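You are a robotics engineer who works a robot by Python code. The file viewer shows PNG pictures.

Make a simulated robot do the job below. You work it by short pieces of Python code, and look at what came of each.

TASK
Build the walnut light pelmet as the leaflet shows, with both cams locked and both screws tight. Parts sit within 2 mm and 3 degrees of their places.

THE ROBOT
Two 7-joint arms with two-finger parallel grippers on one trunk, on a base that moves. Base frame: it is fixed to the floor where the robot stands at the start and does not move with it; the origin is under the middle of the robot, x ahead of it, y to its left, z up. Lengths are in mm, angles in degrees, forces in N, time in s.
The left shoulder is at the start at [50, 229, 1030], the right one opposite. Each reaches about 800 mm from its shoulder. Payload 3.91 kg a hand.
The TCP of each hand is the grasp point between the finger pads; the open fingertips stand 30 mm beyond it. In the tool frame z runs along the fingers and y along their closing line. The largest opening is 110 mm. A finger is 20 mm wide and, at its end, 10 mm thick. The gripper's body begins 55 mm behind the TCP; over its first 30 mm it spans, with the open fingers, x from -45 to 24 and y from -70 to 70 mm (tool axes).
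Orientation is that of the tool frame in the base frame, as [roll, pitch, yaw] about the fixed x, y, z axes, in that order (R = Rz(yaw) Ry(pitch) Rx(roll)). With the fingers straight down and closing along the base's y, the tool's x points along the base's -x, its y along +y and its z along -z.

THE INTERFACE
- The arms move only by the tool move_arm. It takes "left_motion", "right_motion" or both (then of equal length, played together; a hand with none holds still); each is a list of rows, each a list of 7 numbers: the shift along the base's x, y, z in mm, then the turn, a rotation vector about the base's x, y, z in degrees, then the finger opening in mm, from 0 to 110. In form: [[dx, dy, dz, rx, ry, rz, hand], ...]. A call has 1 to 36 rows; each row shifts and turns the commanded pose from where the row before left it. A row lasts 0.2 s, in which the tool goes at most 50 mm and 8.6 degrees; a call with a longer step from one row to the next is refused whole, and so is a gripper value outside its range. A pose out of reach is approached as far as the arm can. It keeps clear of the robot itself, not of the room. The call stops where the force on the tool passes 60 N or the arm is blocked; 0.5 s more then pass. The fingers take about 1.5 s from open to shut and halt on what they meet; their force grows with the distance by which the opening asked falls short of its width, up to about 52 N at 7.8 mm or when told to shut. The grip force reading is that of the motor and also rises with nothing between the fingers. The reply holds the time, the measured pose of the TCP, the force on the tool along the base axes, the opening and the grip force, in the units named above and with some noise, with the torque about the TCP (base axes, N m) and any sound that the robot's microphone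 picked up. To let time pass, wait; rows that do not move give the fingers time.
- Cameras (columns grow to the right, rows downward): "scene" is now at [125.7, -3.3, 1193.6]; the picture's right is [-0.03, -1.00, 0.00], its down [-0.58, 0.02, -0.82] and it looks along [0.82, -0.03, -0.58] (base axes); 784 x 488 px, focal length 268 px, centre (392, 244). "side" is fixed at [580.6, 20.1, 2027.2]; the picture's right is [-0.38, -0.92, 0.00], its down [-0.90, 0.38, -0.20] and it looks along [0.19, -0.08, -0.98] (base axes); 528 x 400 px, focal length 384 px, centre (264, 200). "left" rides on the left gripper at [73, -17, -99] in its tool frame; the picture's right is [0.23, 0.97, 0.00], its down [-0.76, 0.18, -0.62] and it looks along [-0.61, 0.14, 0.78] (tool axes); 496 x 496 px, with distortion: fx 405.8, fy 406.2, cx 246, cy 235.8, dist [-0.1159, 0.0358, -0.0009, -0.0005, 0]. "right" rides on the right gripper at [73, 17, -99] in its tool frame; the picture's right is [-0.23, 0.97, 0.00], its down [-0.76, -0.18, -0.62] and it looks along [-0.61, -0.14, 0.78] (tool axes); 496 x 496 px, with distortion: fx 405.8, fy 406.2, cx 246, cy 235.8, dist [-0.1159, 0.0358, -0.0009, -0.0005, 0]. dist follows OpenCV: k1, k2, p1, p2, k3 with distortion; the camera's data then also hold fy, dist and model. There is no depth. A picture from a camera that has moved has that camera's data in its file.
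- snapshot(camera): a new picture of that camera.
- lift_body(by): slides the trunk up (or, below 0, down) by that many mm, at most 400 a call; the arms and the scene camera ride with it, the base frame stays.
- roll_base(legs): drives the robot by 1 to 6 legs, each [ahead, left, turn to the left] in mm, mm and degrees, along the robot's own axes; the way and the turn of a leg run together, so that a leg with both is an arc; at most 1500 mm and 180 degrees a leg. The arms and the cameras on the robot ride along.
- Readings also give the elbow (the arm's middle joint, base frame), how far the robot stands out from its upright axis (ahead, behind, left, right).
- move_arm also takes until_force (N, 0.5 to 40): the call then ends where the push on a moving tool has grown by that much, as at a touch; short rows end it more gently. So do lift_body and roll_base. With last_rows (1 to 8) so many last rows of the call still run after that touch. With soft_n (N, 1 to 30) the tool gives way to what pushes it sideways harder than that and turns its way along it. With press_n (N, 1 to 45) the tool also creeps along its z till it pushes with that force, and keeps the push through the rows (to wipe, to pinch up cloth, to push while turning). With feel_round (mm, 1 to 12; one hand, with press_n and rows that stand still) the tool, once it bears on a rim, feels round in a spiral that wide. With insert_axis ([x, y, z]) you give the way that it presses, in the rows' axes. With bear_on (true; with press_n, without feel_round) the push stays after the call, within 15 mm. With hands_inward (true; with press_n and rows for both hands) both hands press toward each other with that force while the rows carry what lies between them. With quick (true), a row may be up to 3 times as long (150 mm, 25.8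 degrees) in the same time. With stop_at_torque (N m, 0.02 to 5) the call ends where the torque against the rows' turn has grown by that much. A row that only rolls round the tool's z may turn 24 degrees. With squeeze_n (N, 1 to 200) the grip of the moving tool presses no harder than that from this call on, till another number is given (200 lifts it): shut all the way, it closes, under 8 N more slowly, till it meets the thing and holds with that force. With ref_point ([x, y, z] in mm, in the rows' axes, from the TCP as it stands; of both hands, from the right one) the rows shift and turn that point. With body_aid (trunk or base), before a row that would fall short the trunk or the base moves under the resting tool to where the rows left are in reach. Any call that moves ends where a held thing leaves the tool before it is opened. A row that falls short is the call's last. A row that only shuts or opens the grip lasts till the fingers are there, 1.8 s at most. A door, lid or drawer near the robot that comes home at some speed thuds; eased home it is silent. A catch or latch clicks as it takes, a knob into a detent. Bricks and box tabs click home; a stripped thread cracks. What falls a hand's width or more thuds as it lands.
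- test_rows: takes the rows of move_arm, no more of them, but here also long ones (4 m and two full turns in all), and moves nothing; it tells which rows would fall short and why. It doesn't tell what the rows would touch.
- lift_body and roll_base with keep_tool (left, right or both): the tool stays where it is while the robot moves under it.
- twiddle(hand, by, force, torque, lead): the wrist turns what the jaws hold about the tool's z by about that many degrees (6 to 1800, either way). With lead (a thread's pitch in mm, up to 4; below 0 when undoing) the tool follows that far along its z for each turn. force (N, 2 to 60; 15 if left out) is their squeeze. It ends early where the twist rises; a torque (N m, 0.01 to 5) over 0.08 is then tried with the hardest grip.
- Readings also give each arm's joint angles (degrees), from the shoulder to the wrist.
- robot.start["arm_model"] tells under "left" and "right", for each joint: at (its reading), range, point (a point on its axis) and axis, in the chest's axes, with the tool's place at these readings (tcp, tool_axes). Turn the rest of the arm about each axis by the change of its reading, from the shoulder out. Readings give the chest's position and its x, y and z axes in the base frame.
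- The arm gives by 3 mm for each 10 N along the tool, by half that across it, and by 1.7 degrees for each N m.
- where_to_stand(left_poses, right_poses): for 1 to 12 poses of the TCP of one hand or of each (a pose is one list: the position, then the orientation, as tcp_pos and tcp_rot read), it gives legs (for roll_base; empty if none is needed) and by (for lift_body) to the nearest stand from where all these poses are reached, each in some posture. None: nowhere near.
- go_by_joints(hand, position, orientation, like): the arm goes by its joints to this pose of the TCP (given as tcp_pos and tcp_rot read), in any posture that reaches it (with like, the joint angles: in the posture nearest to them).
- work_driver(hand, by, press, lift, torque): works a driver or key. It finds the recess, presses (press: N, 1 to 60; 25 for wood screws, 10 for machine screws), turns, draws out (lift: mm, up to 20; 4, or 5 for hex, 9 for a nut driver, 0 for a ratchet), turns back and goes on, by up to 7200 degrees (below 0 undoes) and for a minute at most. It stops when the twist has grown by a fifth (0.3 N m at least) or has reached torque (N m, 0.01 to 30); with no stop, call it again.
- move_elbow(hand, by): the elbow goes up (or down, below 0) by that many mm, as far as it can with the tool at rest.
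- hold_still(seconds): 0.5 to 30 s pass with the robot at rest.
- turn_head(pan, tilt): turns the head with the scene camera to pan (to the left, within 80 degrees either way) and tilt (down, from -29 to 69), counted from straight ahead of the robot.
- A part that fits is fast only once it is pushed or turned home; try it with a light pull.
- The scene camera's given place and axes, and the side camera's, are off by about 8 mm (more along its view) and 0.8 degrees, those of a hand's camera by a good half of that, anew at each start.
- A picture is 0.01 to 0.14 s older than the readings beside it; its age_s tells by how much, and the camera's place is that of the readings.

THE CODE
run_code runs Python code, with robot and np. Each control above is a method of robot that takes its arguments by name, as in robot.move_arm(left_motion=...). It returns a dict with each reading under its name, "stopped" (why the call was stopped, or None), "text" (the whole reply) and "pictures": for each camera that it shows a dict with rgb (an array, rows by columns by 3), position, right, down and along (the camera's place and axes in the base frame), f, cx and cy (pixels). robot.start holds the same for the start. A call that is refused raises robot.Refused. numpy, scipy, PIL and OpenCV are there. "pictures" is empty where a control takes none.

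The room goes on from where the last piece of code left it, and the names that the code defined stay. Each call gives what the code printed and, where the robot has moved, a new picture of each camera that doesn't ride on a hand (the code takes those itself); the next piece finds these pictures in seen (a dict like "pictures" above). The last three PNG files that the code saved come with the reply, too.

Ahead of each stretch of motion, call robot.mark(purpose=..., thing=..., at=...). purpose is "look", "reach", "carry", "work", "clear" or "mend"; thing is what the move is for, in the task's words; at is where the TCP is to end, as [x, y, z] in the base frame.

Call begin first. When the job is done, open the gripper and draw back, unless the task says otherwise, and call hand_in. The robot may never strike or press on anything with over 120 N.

Request:
begin()

```text
The code runs in /workdir/runs/start0.
t: 0.0
left_tcp_pos: [497.5, 161.0, 1130.4]
left_tcp_rot: [180.0, 0.0, -179.9]
left_ft_force: [-1.1, 0.9, -0.2]
left_wrist_torque: [-0.02, -0.02, -0.01]
left_opening: 109.8
left_finger_force: 0.1
left_joint angles: [122.4, 24.2, -88.9, 64.0, -68.2, 115.2, -134.8]
left_elbow: [296.9, 336.6, 1185.8]
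right_tcp_pos: [324.9, -137.9, 1079.3]
right_tcp_rot: [179.9, 0.0, 179.9]
right_ft_force: [-0.2, -0.8, -0.6]
right_wrist_torque: [-0.02, 0.02, 0.01]
right_opening: 110.2
right_finger_force: 0.0
right_joint angles: [111.7, 37.6, -66.6, 111.8, -57.5, 115.2, -94.6]
right_elbow: [286.3, -403.4, 1130.1]
trunk travel left (down, up): [-250.0, 253.0]
robot x, y, heading: [-2.9, 0.3, 0.1]
stands out: [546.0, 295.0, 401.0, 471.0]
chest position: [-0.4, 0.2, 1029.5]
chest axes: [[1.0, 0.0, 0.0], [0.0, 1.0, 0.0], [0.0, 0.0, 1.0]]
head pan, tilt: [-1.9, 35.3]
at 0 s; pictures: scene, side
```

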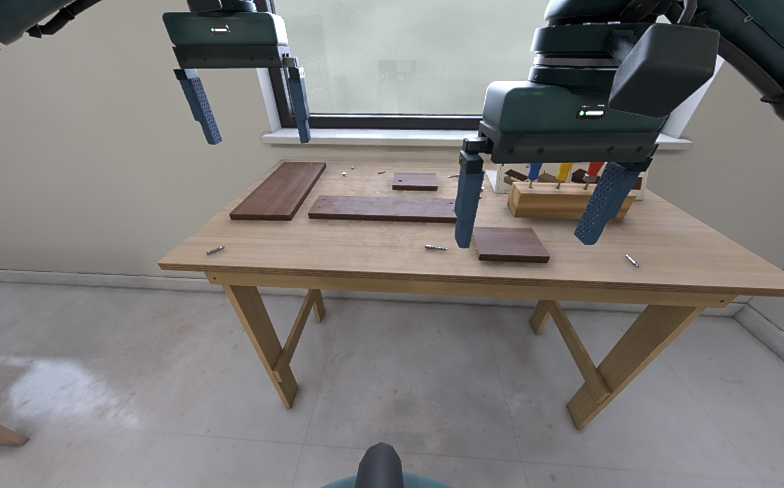

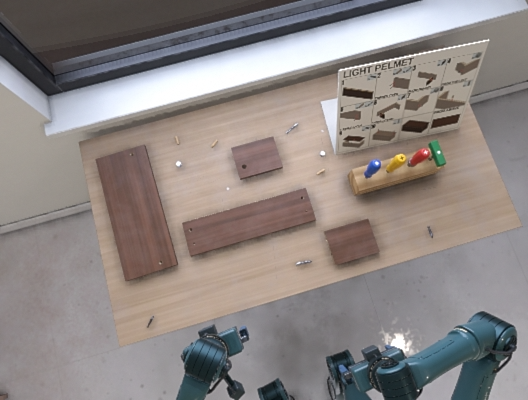

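```python
from PIL import Image
import cv2, json
print(robot.start.keys())
for k,v in robot.start.items():
    if k not in ('pictures','text'): print(k, v)
def save(img,name,box=None,s=1):
    im=Image.fromarray(img)
    if box: im=im.crop(box)
    im=im.resize((int(im.width*s),int(im.height*s)),Image.LANCZOS); im.save(name)
P=robot.start['pictures']
for c in P: print(c,{k:v for k,v in P[c].items() if k!='rgb'})
save(P['side']['rgb'],'a.png',(60,20,528,360),3)
save(P['scene']['rgb'],'b.png',(150,130,700,310),2.8)
print([m for m in dir(robot) if not m.startswith('_')])
```

```text
dict_keys(['stopped', 'text', 't', 'left_tcp_pos', 'left_tcp_rot', 'left_ft_force', 'left_wrist_torque', 'left_opening', 'left_finger_force', 'left_joint angles', 'left_elbow', 'right_tcp_pos', 'right_tcp_rot', 'right_ft_force', 'right_wrist_torque', 'right_opening', 'right_finger_force', 'right_joint angles', 'right_elbow', 'trunk travel left (down, up)', 'robot x, y, heading', 'stands out', 'chest position', 'chest axes', 'head pan, tilt', 'pictures', 'arm_model'])
stopped None
t 0.0
left_tcp_pos [497.5, 161.0, 1130.4]
left_tcp_rot [180.0, 0.0, -179.9]
left_ft_force [-1.1, 0.9, -0.2]
left_wrist_torque [-0.02, -0.02, -0.01]
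left_opening 109.8
left_finger_force 0.1
left_joint angles [122.4, 24.2, -88.9, 64.0, -68.2, 115.2, -134.8]
left_elbow [296.9, 336.6, 1185.8]
right_tcp_pos [324.9, -137.9, 1079.3]
right_tcp_rot [179.9, 0.0, 179.9]
right_ft_force [-0.2, -0.8, -0.6]
right_wrist_torque [-0.02, 0.02, 0.01]
right_opening 110.2
right_finger_force 0.0
right_joint angles [111.7, 37.6, -66.6, 111.8, -57.5, 115.2, -94.6]
right_elbow [286.3, -403.4, 1130.1]
trunk travel left (down, up) [-250.0, 253.0]
robot x, y, heading [-2.9, 0.3, 0.1]
stands out [546.0, 295.0, 401.0, 471.0]
chest position [-0.4, 0.2, 1029.5]
chest axes [[1.0, 0.0, 0.0], [0.0, 1.0, 0.0], [0.0, 0.0, 1.0]]
head pan, tilt [-1.9, 35.3]
arm_model {'left': {'at': [122.36, 24.18, -88.89, 64.05, -68.19, 115.16, -134.85], 'range': [[-66.0, 170.0], [-23.0, 147.0], [-147.0, 147.0], [2.0, 144.0], [-164.0, 164.0], [-115.0, 115.0], [-172.0, 172.0]], 'point': [[50.0, 164.6, 0.0], [50.0, 229.0, 0.0], [121.7, 267.1, 45.4], [295.6, 337.7, 156.1], [367.9, 291.5, 203.6], [498.2, 160.8, 290.4], [498.2, 160.8, 235.4]], 'axis': [[0.0, -1.0, 0.0], [-0.5352, 0.0, 0.8447], [-0.7706, -0.4095, -0.4883], [0.5418, -0.0176, -0.8403], [-0.6389, 0.6409, -0.4254], [0.7083, 0.7059, -0.0003], [0.0, 0.0004, 1.0]], 'slides': [False, False, False, False, False, False, False], 'tcp': [498.2, 160.7, 100.4], 'tool_axes': [[-1.0, -0.001, 0.0], [-0.001, 1.0, -0.0004], [0.0, -0.0004, -1.0]]}, 'right': {'at': [111.7, 37.58, -66.62, 111.85, -57.52, 115.16, -94.6], 'range': [[-66.0, 170.0], [-23.0, 147.0], [-147.0, 147.0], [2.0, 144.0], [-164.0, 164.0], [-115.0, 115.0], [-172.0, 172.0]], 'point': [[50.0, -164.6, 0.0], [50.0, -229.0, 0.0], [118.5, -285.7, 27.3], [285.7, -403.5, 102.3], [309.2, -322.8, 152.9], [324.0, -138.8, 239.6], [324.0, -138.8, 184.6]], 'axis': [[0.0, -1.0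, 0.0], [0.3697, 0.0, -0.9291], [0.7363, -0.6099, 0.293], [-0.5642, -0.3144, 0.7634], [0.0726, 0.9022, 0.4252], [-0.9968, 0.0803, -0.0001], [0.0001, 0.0, -1.0]], 'slides': [False, False, False, False, False, False, False], 'tcp': [324.0, -138.8, 49.6], 'tool_axes': [[-1.0, 0.0001, -0.0001], [0.0001, 1.0, 0.0], [0.0001, 0.0, -1.0]]}}
scene {'position': array([ 125.7,   -3.3, 1193.6]), 'right': array([-0.0338, -0.9994,  0.    ]), 'down': array([-0.5778,  0.0196, -0.8159]), 'along': array([ 0.8155, -0.0276, -0.5781]), 'f': 268.5, 'cx': 392.0, 'cy': 244.0, 'age_s': 0.047}
right {'position': array([ 249.1, -121.5, 1177.5]), 'right': array([2.282e-01, 9.736e-01, 7.000e-04]), 'down': array([ 0.7611, -0.1789,  0.6235]), 'along': array([ 0.6072, -0.1417, -0.7818]), 'f': 405.8, 'cx': 246.0, 'cy': 235.8, 'fy': 406.2, 'dist': array([-0.1159,  0.0358, -0.0009, -0.0005,  0.    ]), 'model': 'radial', 'age_s': 0.052}
left {'position': array([ 424.3,  145. , 1229.8]), 'right': array([-2.283e-01,  9.736e-01, -2.000e-04]), 'down': array([0.7614, 0.1786, 0.6232]), 'along': array([ 0.6068,  0.1422, -0.782 ]), 'f': 405.8, 'cx': 246.0, 'cy': 235.8, 'fy': 406.2, 'dist': array([-0.1159,  0.0358, -0.0009, -0.0005,  0.    ]), 'model': 'radial', 'age_s': 0.027}
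side {'position': array([ 580.6,   20.1, 2027.2]), 'right': array([-0.3846, -0.9231,  0.    ]), 'down': array([-0.9035,  0.3764, -0.205 ]), 'along': array([ 0.1892, -0.0788, -0.9788]), 'f': 383.6, 'cx': 264.0, 'cy': 200.0, 'age_s': 0.087}
['Refused', 'start']
at 0 s; pictures: a.png, b.png
```

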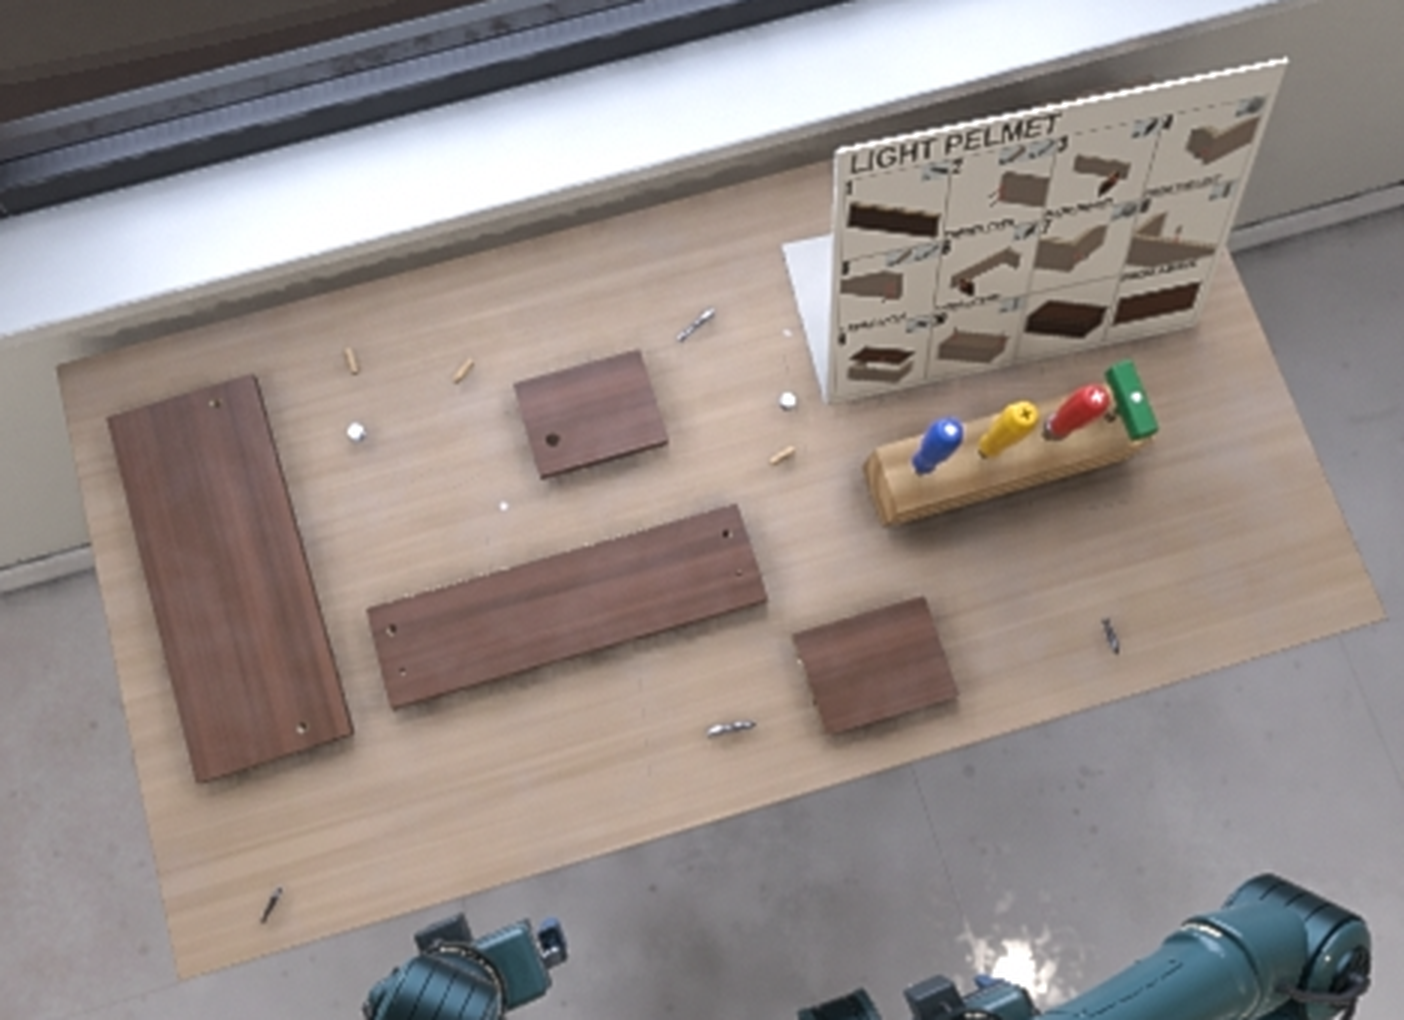

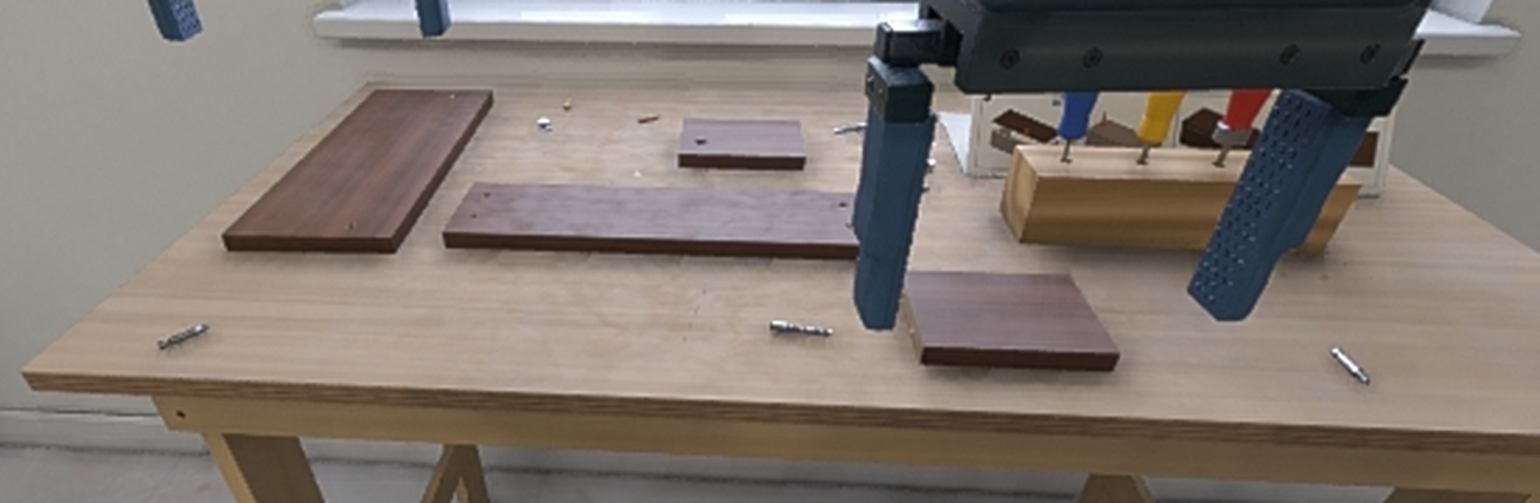

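```python
save(P['left']['rgb'],'a.png',None,2)
save(P['right']['rgb'],'b.png',None,2)
save(P['side']['rgb'],'c.png',(325,30,500,165),8)
```

```text
at 0 s; pictures: a.png, b.png, c.png
```

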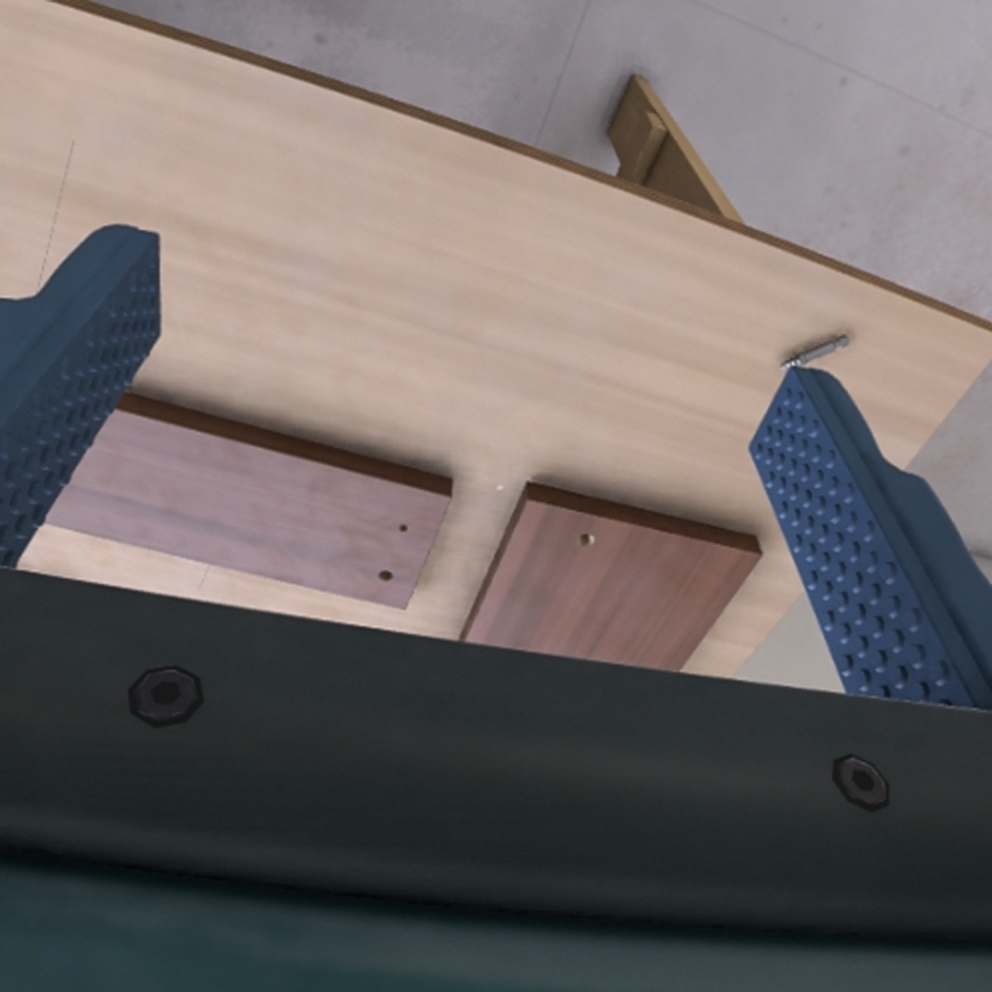

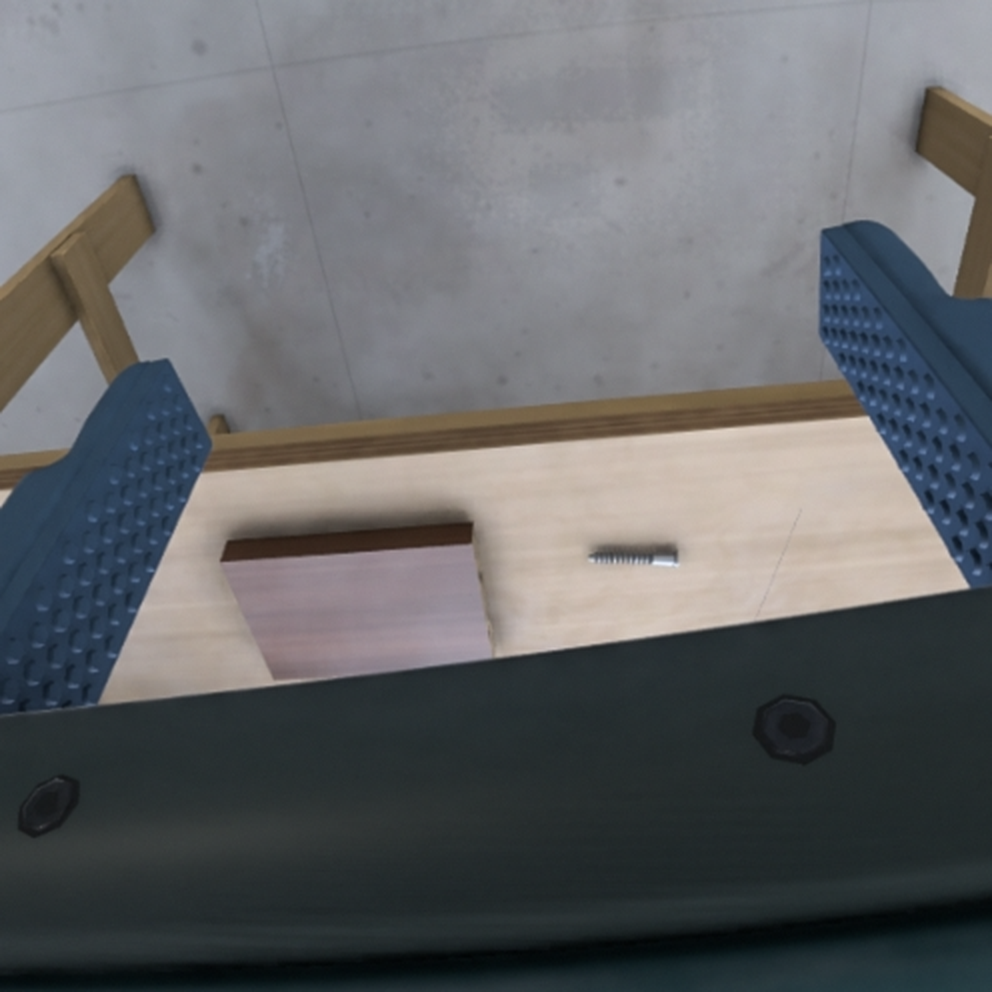

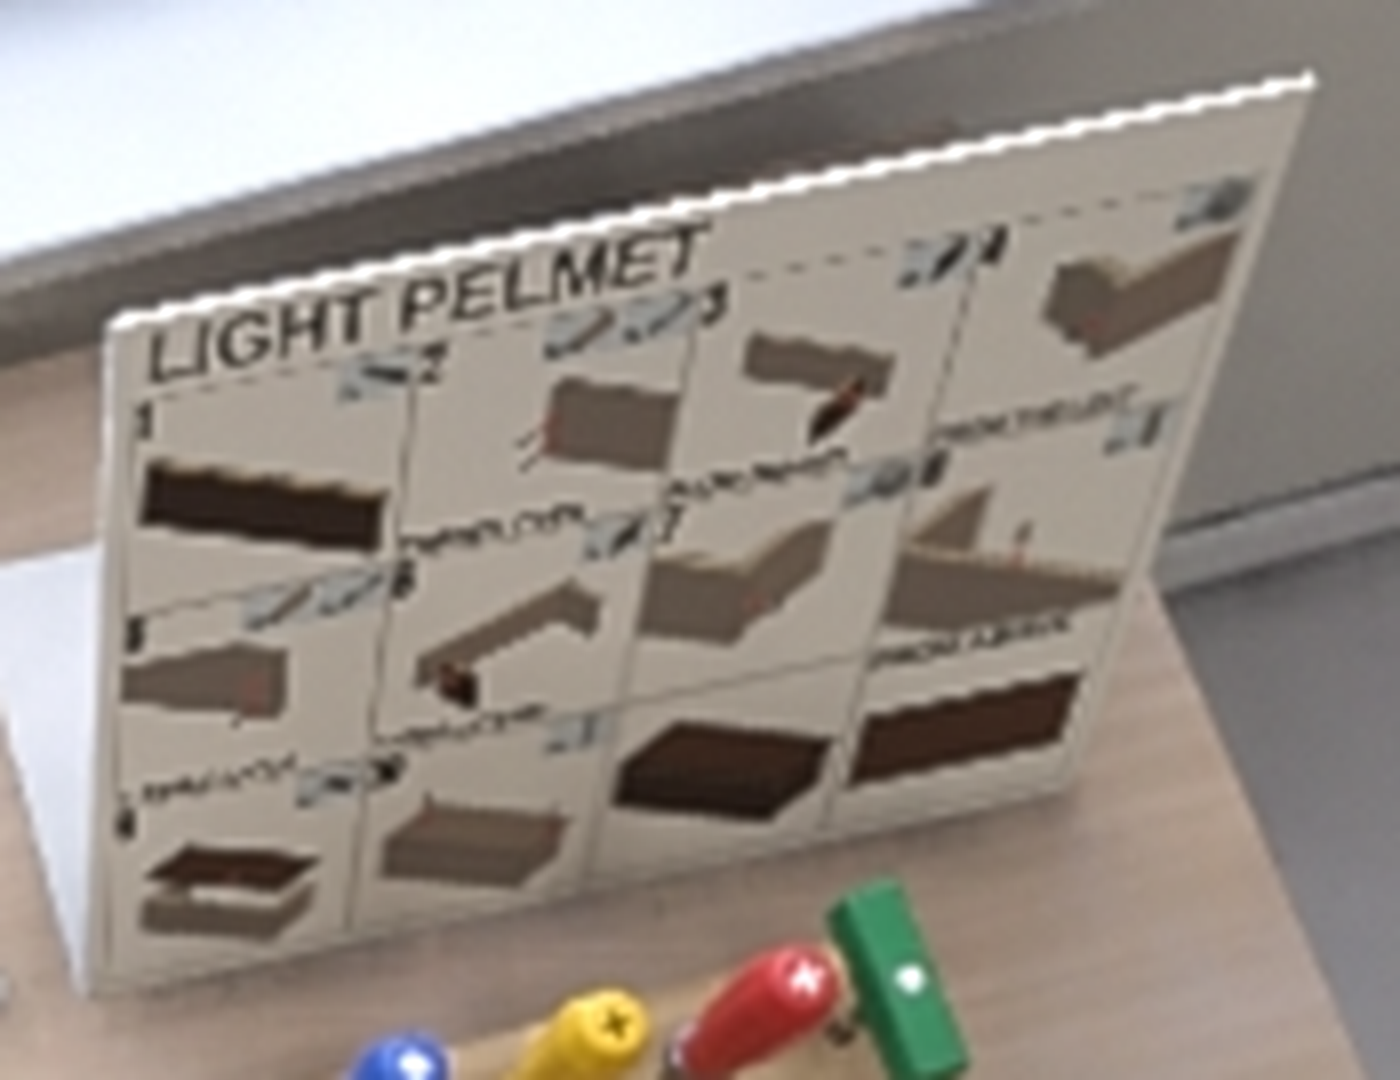

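```python
from scipy.spatial.transform import Rotation as Rot
np.set_printoptions(precision=1,suppress=True,linewidth=150)
def ray(c,u,v):
    if 'dist' in c:
        K=np.array([[c['f'],0,c['cx']],[0,c['fy'],c['cy']],[0,0,1.]])
        x,y=cv2.undistortPointsIter(np.array([[[u,v]]],float),K,np.array(c['dist']),None,None,(3,50,1e-9))[0,0]
    else: x,y=(u-c['cx'])/c['f'],(v-c['cy'])/c['f']
    d=x*np.array(c['right'])+y*np.array(c['down'])+np.array(c['along'])
    return np.array(c['position'],float),d/np.linalg.norm(d)
def onz(c,u,v,z):
    o,d=ray(c,u,v); return o+d*(z-o[2])/d[2]
def onplane(c,u,v,p,n):
    o,d=ray(c,u,v); n=np.array(n,float); return o+d*np.dot(np.array(p)-o,n)/np.dot(d,n)
def proj(c,p):
    p=np.atleast_2d(np.array(p,float))-np.array(c['position'])
    x=p@np.array(c['right']);y=p@np.array(c['down']);z=p@np.array(c['along'])
    x=x/z;y=y/z
    if 'dist' in c:
        k1,k2,p1,p2,k3=c['dist'];r=x*x+y*y;f=1+k1*r+k2*r*r
        x,y=x*f+2*p1*x*y+p2*(r+2*x*x),y*f+p1*(r+2*y*y)+2*p2*x*y
    return np.squeeze(np.c_[x*c['f']+c['cx'],y*c.get('fy',c['f'])+c['cy']])
def tri(*obs):
    A=np.zeros((3,3));b=np.zeros(3);R=[]
    for c,u,v in obs:
        o,d=ray(c,u,v);M=np.eye(3)-np.outer(d,d);A+=M;b+=M@o;R.append((M,o))
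    p=np.linalg.solve(A,b);return p,[round(float(np.linalg.norm(M@(p-o))),1) for M,o in R]
S=P['side'];C=P['scene']
sd=lambda x,y:(S,60+(x+.5)/3-.5,20+(y+.5)/3-.5)
sc=lambda x,y:(C,150+(x+.5)/2.8-.5,130+(y+.5)/2.8-.5)
pairs={'table FL':((178,977),(24,372)),'table BL':((58,366),(368,83)),'top FL':((197,781),(223,236)),'top FR':((353,735),(397,238)),'top BL':((108,418),(374,90)),'top BR':((254,376),(493,90)),
'front FL':((393,708),(443,232)),'front BL':((367,608),(474,183)),'A FL':((542,477),(678,153)),'A FR':((667,442),(805,155)),'A BL':((514,383),(683,119)),'A BR':((640,351),(801,120)),
'B FL':((830,733),(922,348)),'B FR':((958,697),(1119,353)),'B BR':((925,597),(1070,275)),'screw1':((731,728),(800,329)),'bolt1':((272,904),(184,336)),'bolt2':((1111,636),(1350,365)),
'cam1':((356,432),(544,123)),'dow1':((351,361),(567,104)),'dow2':((463,371),(648,119)),'leaf BL':((831,402),(972,176)),'leaf BR':((1195,326),(1381,196))}
for k,(a,b) in pairs.items(): print(k,tri(sd(*a),sc(*b)))
```

```text
table FL (array([576. , 478.4, 837.7]), [7.2, 7.2])
table BL (array([1218.2,  405.5,  847.2]), [0.4, 0.4])
top FL (array([742.2, 396.4, 860.3]), [4.8, 4.8])
top FR (array([724.4, 235.2, 865.1]), [6.7, 6.7])
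top BL (array([1132.6,  367.9,  864.9]), [0.3, 0.3])
top BR (array([1116.1,  208.5,  868.6]), [1.0, 1.0])
front FL (array([732.9, 192.4, 865.8]), [3.2, 3.2])
front BL (array([837.7, 182.9, 865. ]), [1.9, 1.9])
A FL (array([895.4, -29.9, 870.1]), [1.1, 1.1])
A FR (array([ 879.7, -164.9,  872.5]), [0.6, 0.6])
A BL (array([1002.8,  -40.3,  868.2]), [1.9, 1.9])
A BR (array([ 983.1, -178. ,  872.5]), [0.6, 0.6])
B FL (array([ 542.7, -193.7,  869.6]), [3.5, 3.5])
B FR (array([ 526.5, -325.7,  874. ]), [3.2, 3.2])
B BR (array([ 629.7, -339.5,  873.3]), [3.2, 3.2])
screw1 (array([ 583.9, -110.3,  858.3]), [0.7, 0.7])
bolt1 (array([603.9, 368.8, 848.2]), [5.9, 5.9])
bolt2 (array([ 523.4, -498.6,  860.7]), [5.8, 5.8])
cam1 (array([1019.8,  131.3,  858.9]), [0.4, 0.4])
dow1 (array([1098.3,  110. ,  854.9]), [0.1, 0.1])
dow2 (array([1041.6,    3.3,  854.4]), [0.6, 0.6])
leaf BL (array([ 858.3, -344.5,  855.4]), [2.8, 2.8])
leaf BR (array([ 786.9, -737.7,  860.5]), [6.6, 6.6])
at 0 s; pictures: none, as the robot has not moved
```

```python
for k,p in {'FL':(178,977),'FR':(1386,618),'BL':(58,366),'B mid':(832,160)}.items(): print(k,onz(*sd(*p),850))
for k,p in {'FL':(24,372),'F mid':(800,401),'F r':(1530,433)}.items(): print(k,onz(*sc(*p),850))
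# leaflet top corners: assume upright or leaning
for k,p in {'TL':(836,149),'TR':(1288,60)}.items():
    for z in (1100,1150,1200,1250): print(k,onz(*sd(*p),z))
for k,p in {'blue':(948,432),'yel':(1024,414),'red':(1097,399),'green':(1135,398)}.items():
    for z in (1000,1050,1100): print(k,onz(*sd(*p),z))
for k,(a,b) in {'rack FL':((887,524),(1022,241)),'rack TFL':((893,503),(1035,176)),'blue hole':((918,468),(1067,160)),'yel hole':((984,457),(1143,162))}.items(): print(k,tri(sd(*a),sc(*b)))
save(P['scene']['rgb'],'b.png',(250,380,550,488),3)
save(P['side']['rgb'],'a.png',(150,280,528,400),3)
```

```text
FL [572. 480. 850.]
FR [ 426.9 -778.9  850. ]
BL [1216.7  404.1  850. ]
B mid [1117.1 -469.8  850. ]
FL [561.7 453.7 850. ]
F mid [511.6 -99.8 850. ]
F r [ 464.3 -570.5  850. ]
TL [1011.5 -373.5 1100. ]
TL [ 988.3 -352.3 1150. ]
TL [ 965.  -331.1 1200. ]
TL [ 941.8 -309.8 1250. ]
TR [ 934.9 -787.1 1100. ]
TR [ 915.8 -743.6 1150. ]
TR [ 896.7 -700.1 1200. ]
TR [ 877.6 -656.5 1250. ]
blue [ 754.9 -390.2 1000. ]
blue [ 746.4 -370.2 1050. ]
blue [ 738.  -350.2 1100. ]
yel [ 743.4 -463.3 1000. ]
yel [ 735.5 -439.8 1050. ]
yel [ 727.6 -416.3 1100. ]
red [ 730.3 -533.1 1000. ]
red [ 723.  -506.1 1050. ]
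red [ 715.7 -479.2 1100. ]
green [ 717.5 -566.4 1000. ]
green [ 710.8 -537.8 1050. ]
green [ 704.1 -509.3 1100. ]
rack FL (array([ 715.1, -340.8,  856.7]), [4.1, 4.1])
rack TFL (array([ 724.8, -338.6,  916.2]), [2.4, 2.4])
blue hole (array([ 747. , -375.6,  921. ]), [2.2, 2.2])
yel hole (array([ 732.4, -438. ,  924.7]), [4.1, 4.1])
at 0 s; pictures: b.png, a.png
```

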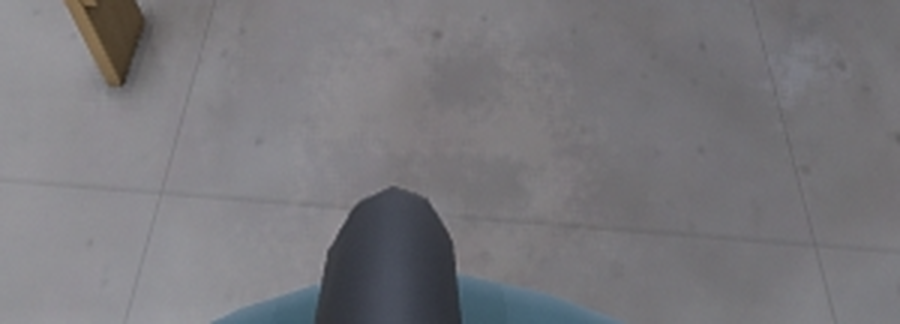

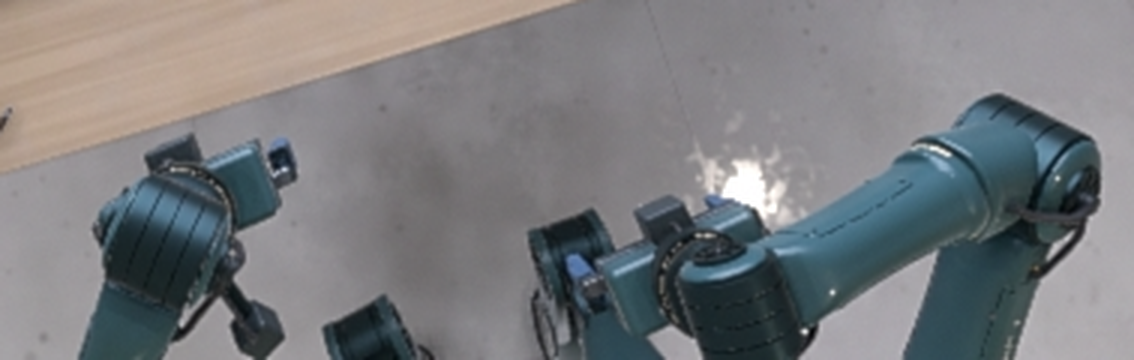

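```python
robot.mark(purpose="look",thing="leaflet",at=[490,-190,1230])
r=robot.lift_body(by=150); print(r['text'])
r=robot.roll_base(legs=[[190,0,-6.5]]); print(r['text'])
```

```text
t: 2.4
left_tcp_pos: [498.8, 161.9, 1280.2]
left_tcp_rot: [180.0, 0.0, -179.9]
left_ft_force: [0.1, -0.1, -0.2]
left_wrist_torque: [0.0, -0.03, 0.01]
left_opening: 109.8
left_finger_force: 0.2
left_joint angles: [122.5, 24.1, -89.0, 63.9, -68.1, 115.2, -134.9]
left_elbow: [296.0, 336.5, 1336.6]
right_tcp_pos: [325.4, -138.8, 1229.5]
right_tcp_rot: [179.9, 0.0, 179.9]
right_ft_force: [-0.5, 0.1, -0.3]
right_wrist_torque: [-0.01, 0.01, -0.01]
right_opening: 110.2
right_finger_force: 0.1
right_joint angles: [111.9, 37.6, -66.7, 111.8, -57.4, 115.1, -94.7]
right_elbow: [283.8, -404.6, 1281.4]
trunk travel left (down, up): [-400.0, 103.0]
robot x, y, heading: [-2.9, 0.3, 0.1]
stands out: [547.0, 295.0, 400.0, 471.0]
chest position: [0.1, 0.2, 1177.9]
chest axes: [[1.0, 0.0, -0.0002], [0.0, 1.0, 0.0], [0.0002, 0.0, 1.0]]
head pan, tilt: [-1.9, 35.3]
t: 4.3
left_tcp_pos: [703.5, 92.7, 1278.8]
left_tcp_rot: [-180.0, 0.0, 173.6]
left_ft_force: [0.4, 0.4, -0.3]
left_wrist_torque: [-0.02, 0.0, 0.0]
left_opening: 109.8
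left_finger_force: 0.0
left_joint angles: [122.5, 24.1, -88.9, 63.8, -68.1, 115.3, -134.9]
left_elbow: [525.5, 290.2, 1334.0]
right_tcp_pos: [496.6, -185.0, 1229.9]
right_tcp_rot: [180.0, 0.0, 173.5]
right_ft_force: [-0.6, 0.0, -0.3]
right_wrist_torque: [0.01, -0.02, 0.05]
right_opening: 110.2
right_finger_force: 0.1
right_joint angles: [111.9, 37.6, -66.7, 111.7, -57.4, 115.2, -94.7]
right_elbow: [426.3, -443.3, 1279.0]
trunk travel left (down, up): [-399.0, 104.0]
robot x, y, heading: [189.7, -7.9, -6.4]
stands out: [547.0, 295.0, 400.0, 471.0]
chest position: [189.8, -10.6, 1179.2]
chest axes: [[0.9936, -0.1127, -0.0004], [0.1127, 0.9936, 0.0], [0.0004, -0.0001, 1.0]]
head pan, tilt: [-1.9, 35.3]
at 4 s; pictures: scene, side
```

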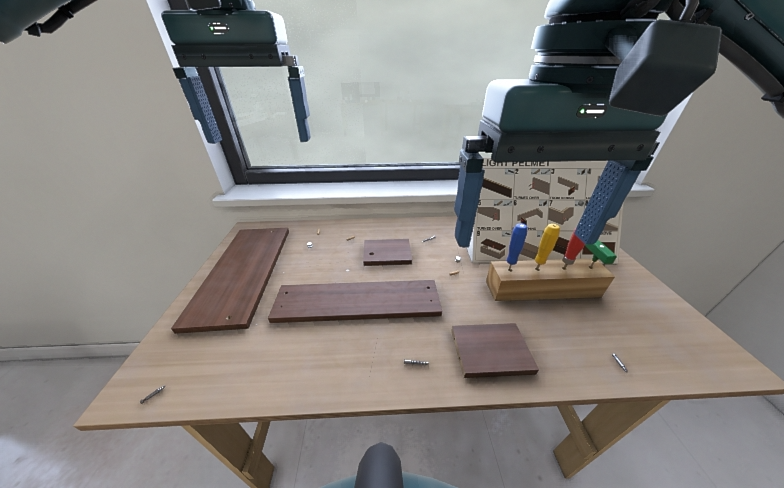

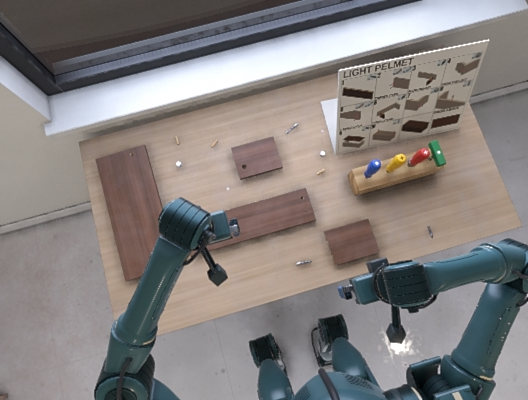

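```python
from scipy.spatial.transform import Slerp
from scipy.optimize import least_squares
AM=robot.start['arm_model']
ST=dict(r); LOG=[]
PICS={'start':P,'roll':dict(seen)}
def upd(r):
    global ST
    ST={k:v for k,v in r.items()}; return r
def RE(e): return Rot.from_euler('xyz',e,degrees=True)
def pose(h): return np.array(ST[h+'_tcp_pos'],float),RE(ST[h+'_tcp_rot'])
def fk(h,q):
    m=AM[h];R=np.eye(3);t=np.zeros(3);pts=[]
    for i in range(7):
        a=np.array(m['axis'][i]);a=a/np.linalg.norm(a);p=np.array(m['point'][i])
        pts.append(R@p+t)
        Ri=Rot.from_rotvec(a*np.radians(q[i]-m['at'][i])).as_matrix()
        t=R@(p-Ri@p)+t;R=R@Ri
    return R@np.array(m['tcp'])+t,R@np.array(m['tool_axes']).T,np.array(pts)
def chest(): return np.array(ST['chest position']),np.array(ST['chest axes']).T
for h in ('left','right'):
    p,Rm,pts=fk(h,ST[h+'_joint angles']);cp,cR=chest()
    print(h,cR@p+cp,ST[h+'_tcp_pos'],Rot.from_matrix(cR@Rm).as_euler('xyz',degrees=True),cR@pts[3]+cp,ST[h+'_elbow'])
def ik(h,p,R,q0=None,ch=None):
    cp,cR=ch if ch else chest(); m=AM[h]
    q0=np.array(ST[h+'_joint angles'] if q0 is None else q0,float)
    lo,hi=np.array(m['range']).T; q0=np.clip(q0,lo+.01,hi-.01)
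    pl=cR.T@(np.array(p)-cp);Rl=cR.T@R.as_matrix()
    def f(q):
        a,b,_=fk(h,q); return np.r_[a-pl,Rot.from_matrix(b@Rl.T).as_rotvec()*300,(q-q0)*0.003]
    s=least_squares(f,q0,bounds=(lo,hi),max_nfev=60); return s.x,np.linalg.norm(s.fun[:6])
def toolR(z,x=None,y=None):
    z=np.array(z,float);z/=np.linalg.norm(z)
    if x is not None:
        x=np.array(x,float);x-=z*(x@z);x/=np.linalg.norm(x);y=np.cross(z,x)
    else:
        y=np.array(y,float);y-=z*(y@z);y/=np.linalg.norm(y);x=np.cross(y,z)
    return Rot.from_matrix(np.c_[x,y,z])
def down(yaw,tilt=0,roll=0):
    # fingers down, hand camera on the side opposite to heading 'yaw'; tilt>0 points the fingers toward the heading
    return Rot.from_euler('z',yaw,degrees=True)*Rot.from_euler('y',-tilt,degrees=True)*Rot.from_euler('x',roll,degrees=True)*RE([180,0,180])
CAMT={h:None for h in ('left','right')}
for h in CAMT:
    p=np.array(robot.start[h+'_tcp_pos']);R=RE(robot.start[h+'_tcp_rot']);c=P[h]
    CAMT[h]=dict(position=R.inv().apply(c['position']-p),right=R.inv().apply(c['right']),down=R.inv().apply(c['down']),along=R.inv().apply(c['along']))
    print(CAMT[h])
def camat(h,p,R):
    c={k:v for k,v in P[h].items() if k!='rgb'}
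    for k,v in CAMT[h].items(): c[k]=R.apply(v)+(np.array(p) if k=='position' else 0)
    return c
C2=seen['scene'];print({k:v for k,v in C2.items() if k!='rgb'})
save(C2['rgb'],'a.png',(440,140,660,320),6)
save(seen['side']['rgb'],'b.png',(200,280,450,400),4)
```

```text
left [ 702.8   93.1 1280.8] [703.5, 92.7, 1278.8] [-179.9   -0.   173.6] [ 521.3  291.2 1335.9] [525.5, 290.2, 1334.0]
right [ 496.1 -185.3 1229.7] [496.6, -185.0, 1229.9] [180.   -0.  173.5] [ 427.8 -443.8 1282.2] [426.3, -443.3, 1279.0]
{'position': array([ 73.2, -15.9, -99.4]), 'right': array([0.2, 1. , 0. ]), 'down': array([-0.8,  0.2, -0.6]), 'along': array([-0.6,  0.1,  0.8])}
{'position': array([ 75.8,  16.4, -98.2]), 'right': array([-0.2,  1. ,  0. ]), 'down': array([-0.8, -0.2, -0.6]), 'along': array([-0.6, -0.1,  0.8])}
{'position': array([ 315.1,  -28.1, 1342.4]), 'right': array([-0.1, -1. ,  0. ]), 'down': array([-0.6,  0.1, -0.8]), 'along': array([ 0.8, -0.1, -0.6]), 'f': 268.5, 'cx': 392.0, 'cy': 244.0, 'age_s': 0.033}
at 4 s; pictures: a.png, b.png
```

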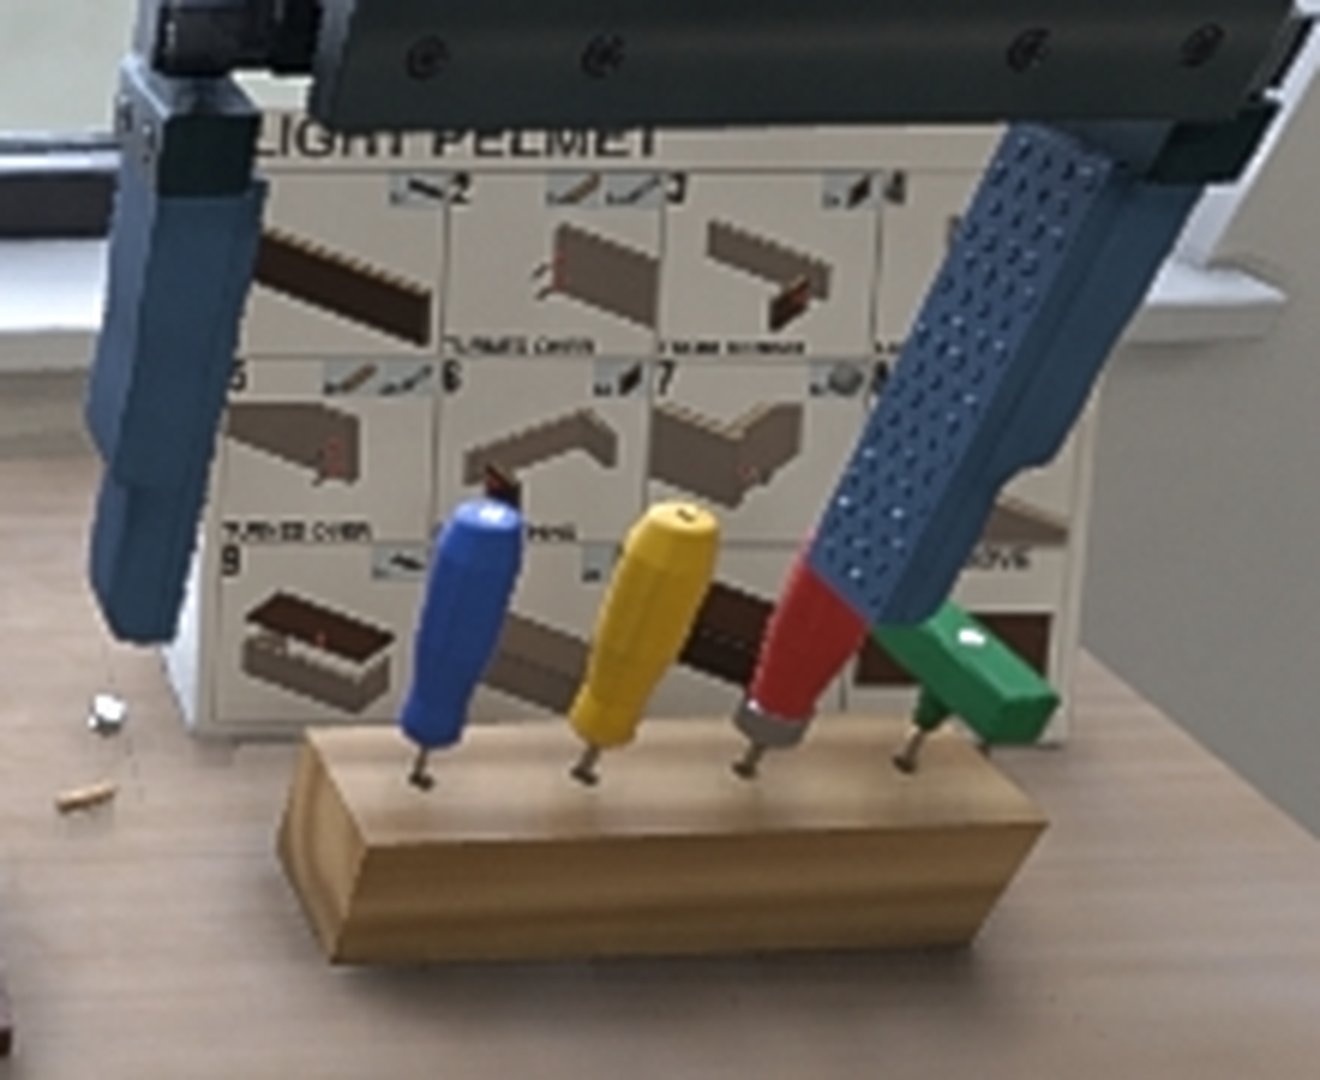

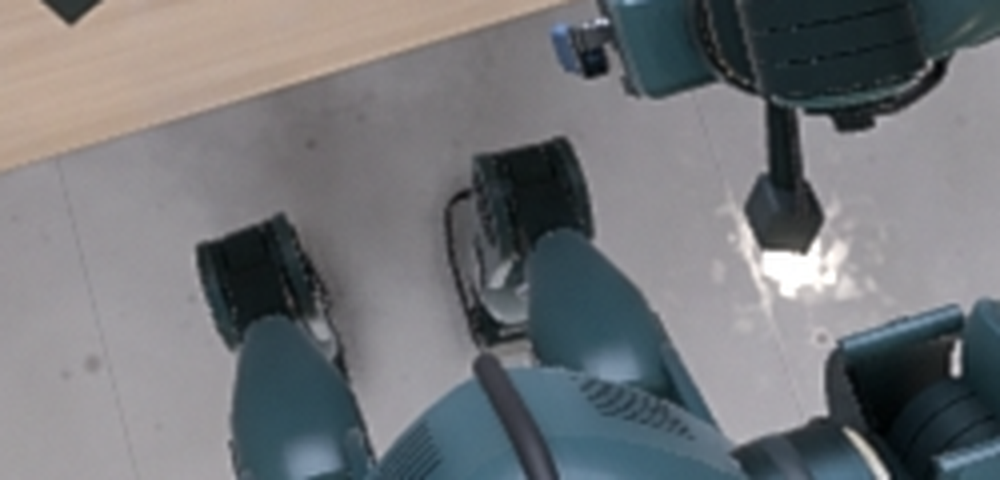

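```python
s2=lambda x,y:(C2,440+(x+.5)/6-.5,140+(y+.5)/6-.5)
s1=lambda x,y:(S,325+(x+.5)/8-.5,30+(y+.5)/8-.5)
print('BL',tri(s1(88,998),s2(192,735)))
print('BR',tri(s1(1075,790),s2(1067,745)))
print('grid 2|3 top',tri(s1(700,290),s2(664,172)))
print('grid 1|2 top',tri(s1(415,348),s2(446,170)))
print('T end',tri(s1(708,228),s2(660,122)))
for k,a,b in (('blue',(948,432),(488,513)),('yel',(1024,414),(685,514)),('green',(1135,398),(972,636))): print(k,tri(sd(*a),s2(*b)))
```

```text
BL (array([ 854.3, -334.7,  871. ]), [3.7, 3.7])
BR (array([ 785.1, -732. ,  872.4]), [8.0, 8.0])
grid 2|3 top (array([ 951.1, -558.8, 1091.6]), [5.8, 5.8])
grid 1|2 top (array([ 967.9, -462. , 1091.5]), [4.7, 4.7])
T end (array([ 963.1, -559. , 1110.5]), [6.6, 6.6])
blue (array([ 747.5, -366.2, 1052.2]), [3.3, 3.3])
yel (array([ 737.4, -435.1, 1051.7]), [4.3, 4.3])
green (array([ 721.5, -562.6,  997.2]), [6.1, 6.1])
at 4 s; pictures: none, as the robot has not moved
```

```python
L0=np.array([854,-338,862.]);LU=np.array([785-854,-735+338,0.]);LU/=np.linalg.norm(LU)
nh=np.array([LU[1],-LU[0],0]);LV=-nh*np.sin(np.radians(30))+np.array([0,0,np.cos(np.radians(30))]);LN=np.cross(LU,LV)
print(LU*100,LV*100,LN*100)
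def leaf(a,b): return L0+a*LU+b*LV
def lookpose(h,target,dist,elev,az,pix=(270,165)):
    # camera ray through pix looks at target with given elevation / heading
    c0=camat(h,[0,0,0],Rot.identity());o,dt=ray(c0,*pix)
    want=np.array([np.cos(np.radians(elev))*np.cos(np.radians(az)),np.cos(np.radians(elev))*np.sin(np.radians(az)),-np.sin(np.radians(elev))])
    rt=np.array([-np.sin(np.radians(az)),np.cos(np.radians(az)),0])
    R,_=Rot.align_vectors([want,rt],[dt,c0['right']],weights=[1e4,1])
    return np.array(target)-dist*want-R.apply(o),R
def simview(h,p,R,lines,bg=None):
    c=camat(h,p,R);im=(P[h]['rgb'] if bg is None else bg).copy()
    for ln in lines:
        uv=proj(c,ln);cv2.polylines(im,[np.round(uv).astype(np.int32)],False,(255,0,0),1)
    return im
grid=[[leaf(a,b) for b in np.linspace(5,268,8)] for a in np.linspace(8,395,5)]+[[leaf(a,b) for a in np.linspace(8,395,8)] for b in np.linspace(5,268,4)]
ims=[];LP=[]
for a in (105,300):
    p,R=lookpose('right',leaf(a,140),330,47,-10,pix=(255,170));LP.append((p,R))
    q,e=ik('right',p,R);print(p,R.as_euler('xyz',degrees=True),'tip',p+R.apply([0,0,30]),'dist to leaf',(p+R.apply([0,0,30])-L0)@LN,q,e)
    ims.append(simview('right',p,R,grid))
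save(np.hstack(ims),'a.png')
def mkrows(p0,R0,o0,wps,vmax=40,wmax=7.5,ease=True,nmin=2):
    # wps: list of (pos,Rot,opening); returns rows along a rounded path
    ps=[np.array(p0,float)];Rs=[R0];os_=[o0]
    for w in wps:
        ps.append(np.array(w[0],float) if w[0] is not None else ps[-1]);Rs.append(w[1] if len(w)>1 and w[1] is not None else Rs[-1]);os_.append(w[2] if len(w)>2 and w[2] is not None else os_[-1])
    cost=[max(np.linalg.norm(ps[i+1]-ps[i])/vmax,np.degrees((Rs[i+1]*Rs[i].inv()).magnitude())/wmax,1e-3) for i in range(len(wps))]
    cum=np.r_[0,np.cumsum(cost)];T=cum[-1]
    return ps,Rs,os_,cum,T
def profile(n,ease):
    w=np.ones(n)
    if ease and n>=4: w[0]=w[-1]=0.45
    if ease and n>=8: w[0]=w[-1]=0.3;w[1]=w[-2]=0.7
    return np.cumsum(w)/w.sum()
def nrows(T,ease,nmin):
    n=max(nmin,int(np.ceil(T)))
    while np.diff(np.r_[0,profile(n,ease)]).max()*T>1.0001: n+=1
    return n
def sample(pk,n,ease):
    ps,Rs,os_,cum,T=pk;s=np.minimum(profile(n,ease)*T,T);sl=Slerp(cum,Rot.concatenate(Rs));rows=[];pp,Rp=ps[0],Rs[0]
    for si in s:
        p=np.array([np.interp(si,cum,[q[k] for q in ps]) for k in range(3)]);R=sl(si)
        rows.append([float(x) for x in np.r_[p-pp,(R*Rp.inv()).as_rotvec(degrees=True),np.interp(si,cum,os_)]]);pp,Rp=p,R
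    return rows
OPEN={'left':110.,'right':110.}
def plan(left=None,right=None,v=40,w=7.5,ease=True,nmin=1,start=None):
    pk={}
    for h,wp in (('left',left),('right',right)):
        if wp is not None:
            p0,R0=start[h] if start and h in start else pose(h)
            pk[h]=mkrows(p0,R0,OPEN[h],wp,v,w)
    n=max(nrows(k[4],ease,nmin) for k in pk.values())
    return {h+'_motion':sample(k,n,ease) for h,k in pk.items()}
pl=plan(right=[LP[0]]);print(len(pl['right_motion']));t=robot.test_rows(**pl);print(t['text'])
```

```text
[-17.1 -98.5   0. ] [49.3 -8.6 86.6] [-85.3  14.8  50. ]
[ 780.1 -432.9 1147.5] [-176.    13.1 -177.2] tip [ 787.  -434.7 1118.3] dist to leaf 171.0009265329453 [ 107.1   37.8  -92.7   53.8  -90.    91.  -172. ] 11.83418901936655
[ 746.7 -625.  1147.5] [-176.    13.1 -177.2] tip [ 753.6 -626.8 1118.3] dist to leaf 171.00092653294527 [ 115.6   55.3 -108.6   62.3  -90.    80.8 -172. ] 99.95113672558921
12
right hand would fall short: row 11, 12 (row 11: joint 7 at its end (1 is at the shoulder); short by 5.0 mm and 0.0 degrees; another posture of the arm reaches the last pose; with body_aid the robot looks for a place from which the rows are in reach)
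at 4 s; pictures: scene, side, a.png
```

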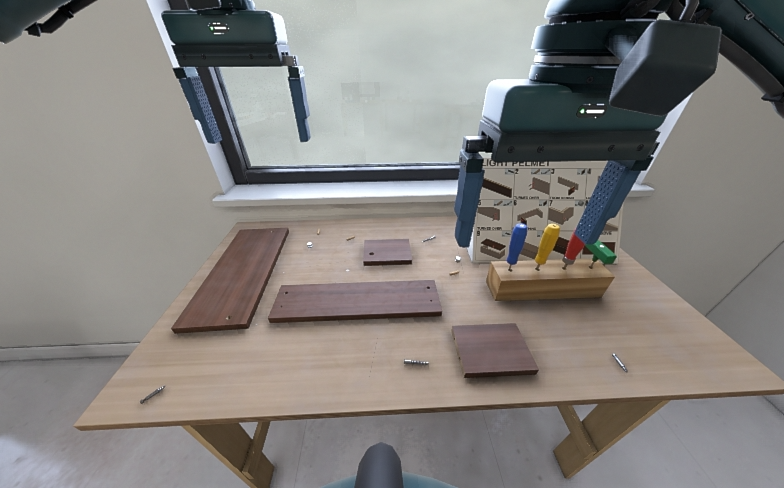

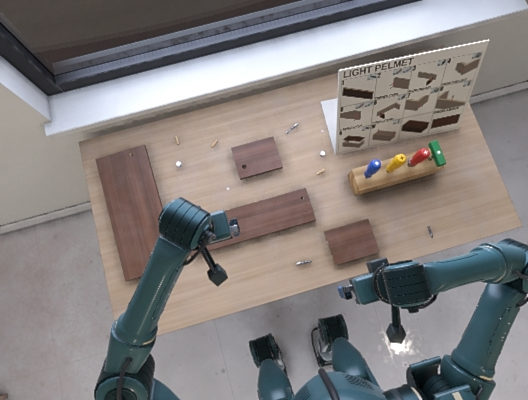

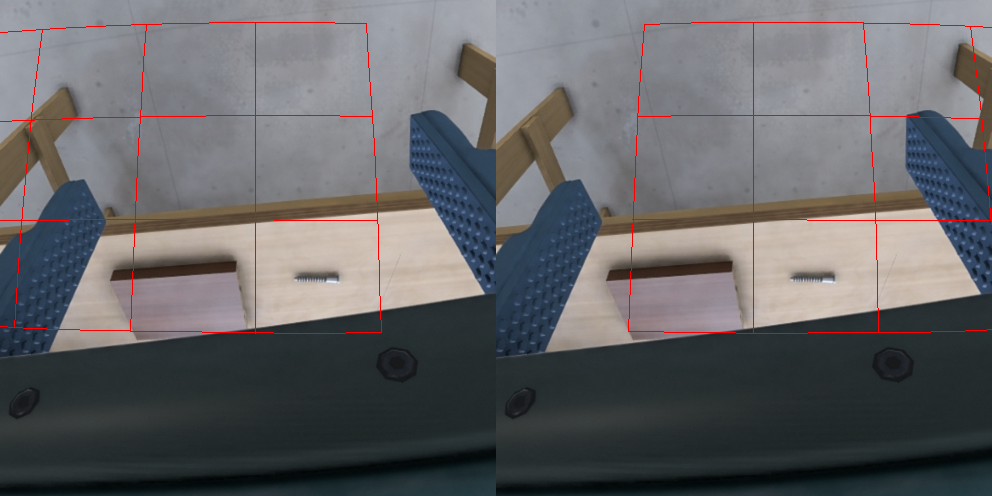

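```python
ims=[];LP=[]
for a,az in ((112,-30),(300,-42)):
    p,R=lookpose('right',leaf(a,140),320,50,az,pix=(262,160));LP.append((p,R))
    q,e=ik('right',p,R);print(p,R.as_euler('xyz',degrees=True),'tip',p+R.apply([0,0,30]),'dist to leaf',(p+R.apply([0,0,30])-L0)@LN,q,e)
    ims.append(simview('right',p,R,grid))
save(np.hstack(ims),'a.png')
pl=plan(right=[LP[0],LP[1]]);print(len(pl['right_motion']));t=robot.test_rows(**pl);print(t['text'])
```

```text
[ 807.3 -408.7 1148.5] [-175.6   11.3  162.3] tip [ 812.2 -412.7 1119.2] dist to leaf 153.2237359844992 [ 106.3   21.6  -94.5   29.5  -91.8   94.6 -161.6] 0.0012986334801907786
[ 787.9 -575.  1148.5] [-175.6   11.3  150.3] tip [ 791.9 -579.9 1119.2] dist to leaf 145.73144335367743 [ 106.3   27.6 -100.8   12.9  -90.1   89.7 -172. ] 29.005189550072824
16
right hand would fall short: row 13, 14, 15, 16 (row 13: joint 7 at its end (1 is at the shoulder); short by 22.0 mm and 2.0 degrees; no clear posture reaches the last pose from here; it does with the base 100.0 mm ahead and 0.0 to the left; it does with the tool turned by [-15.0, -26.0, 2.0] degrees about the base axes; with body_aid the robot looks for a place from which the rows are in reach)
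at 4 s; pictures: scene, side, a.png
```

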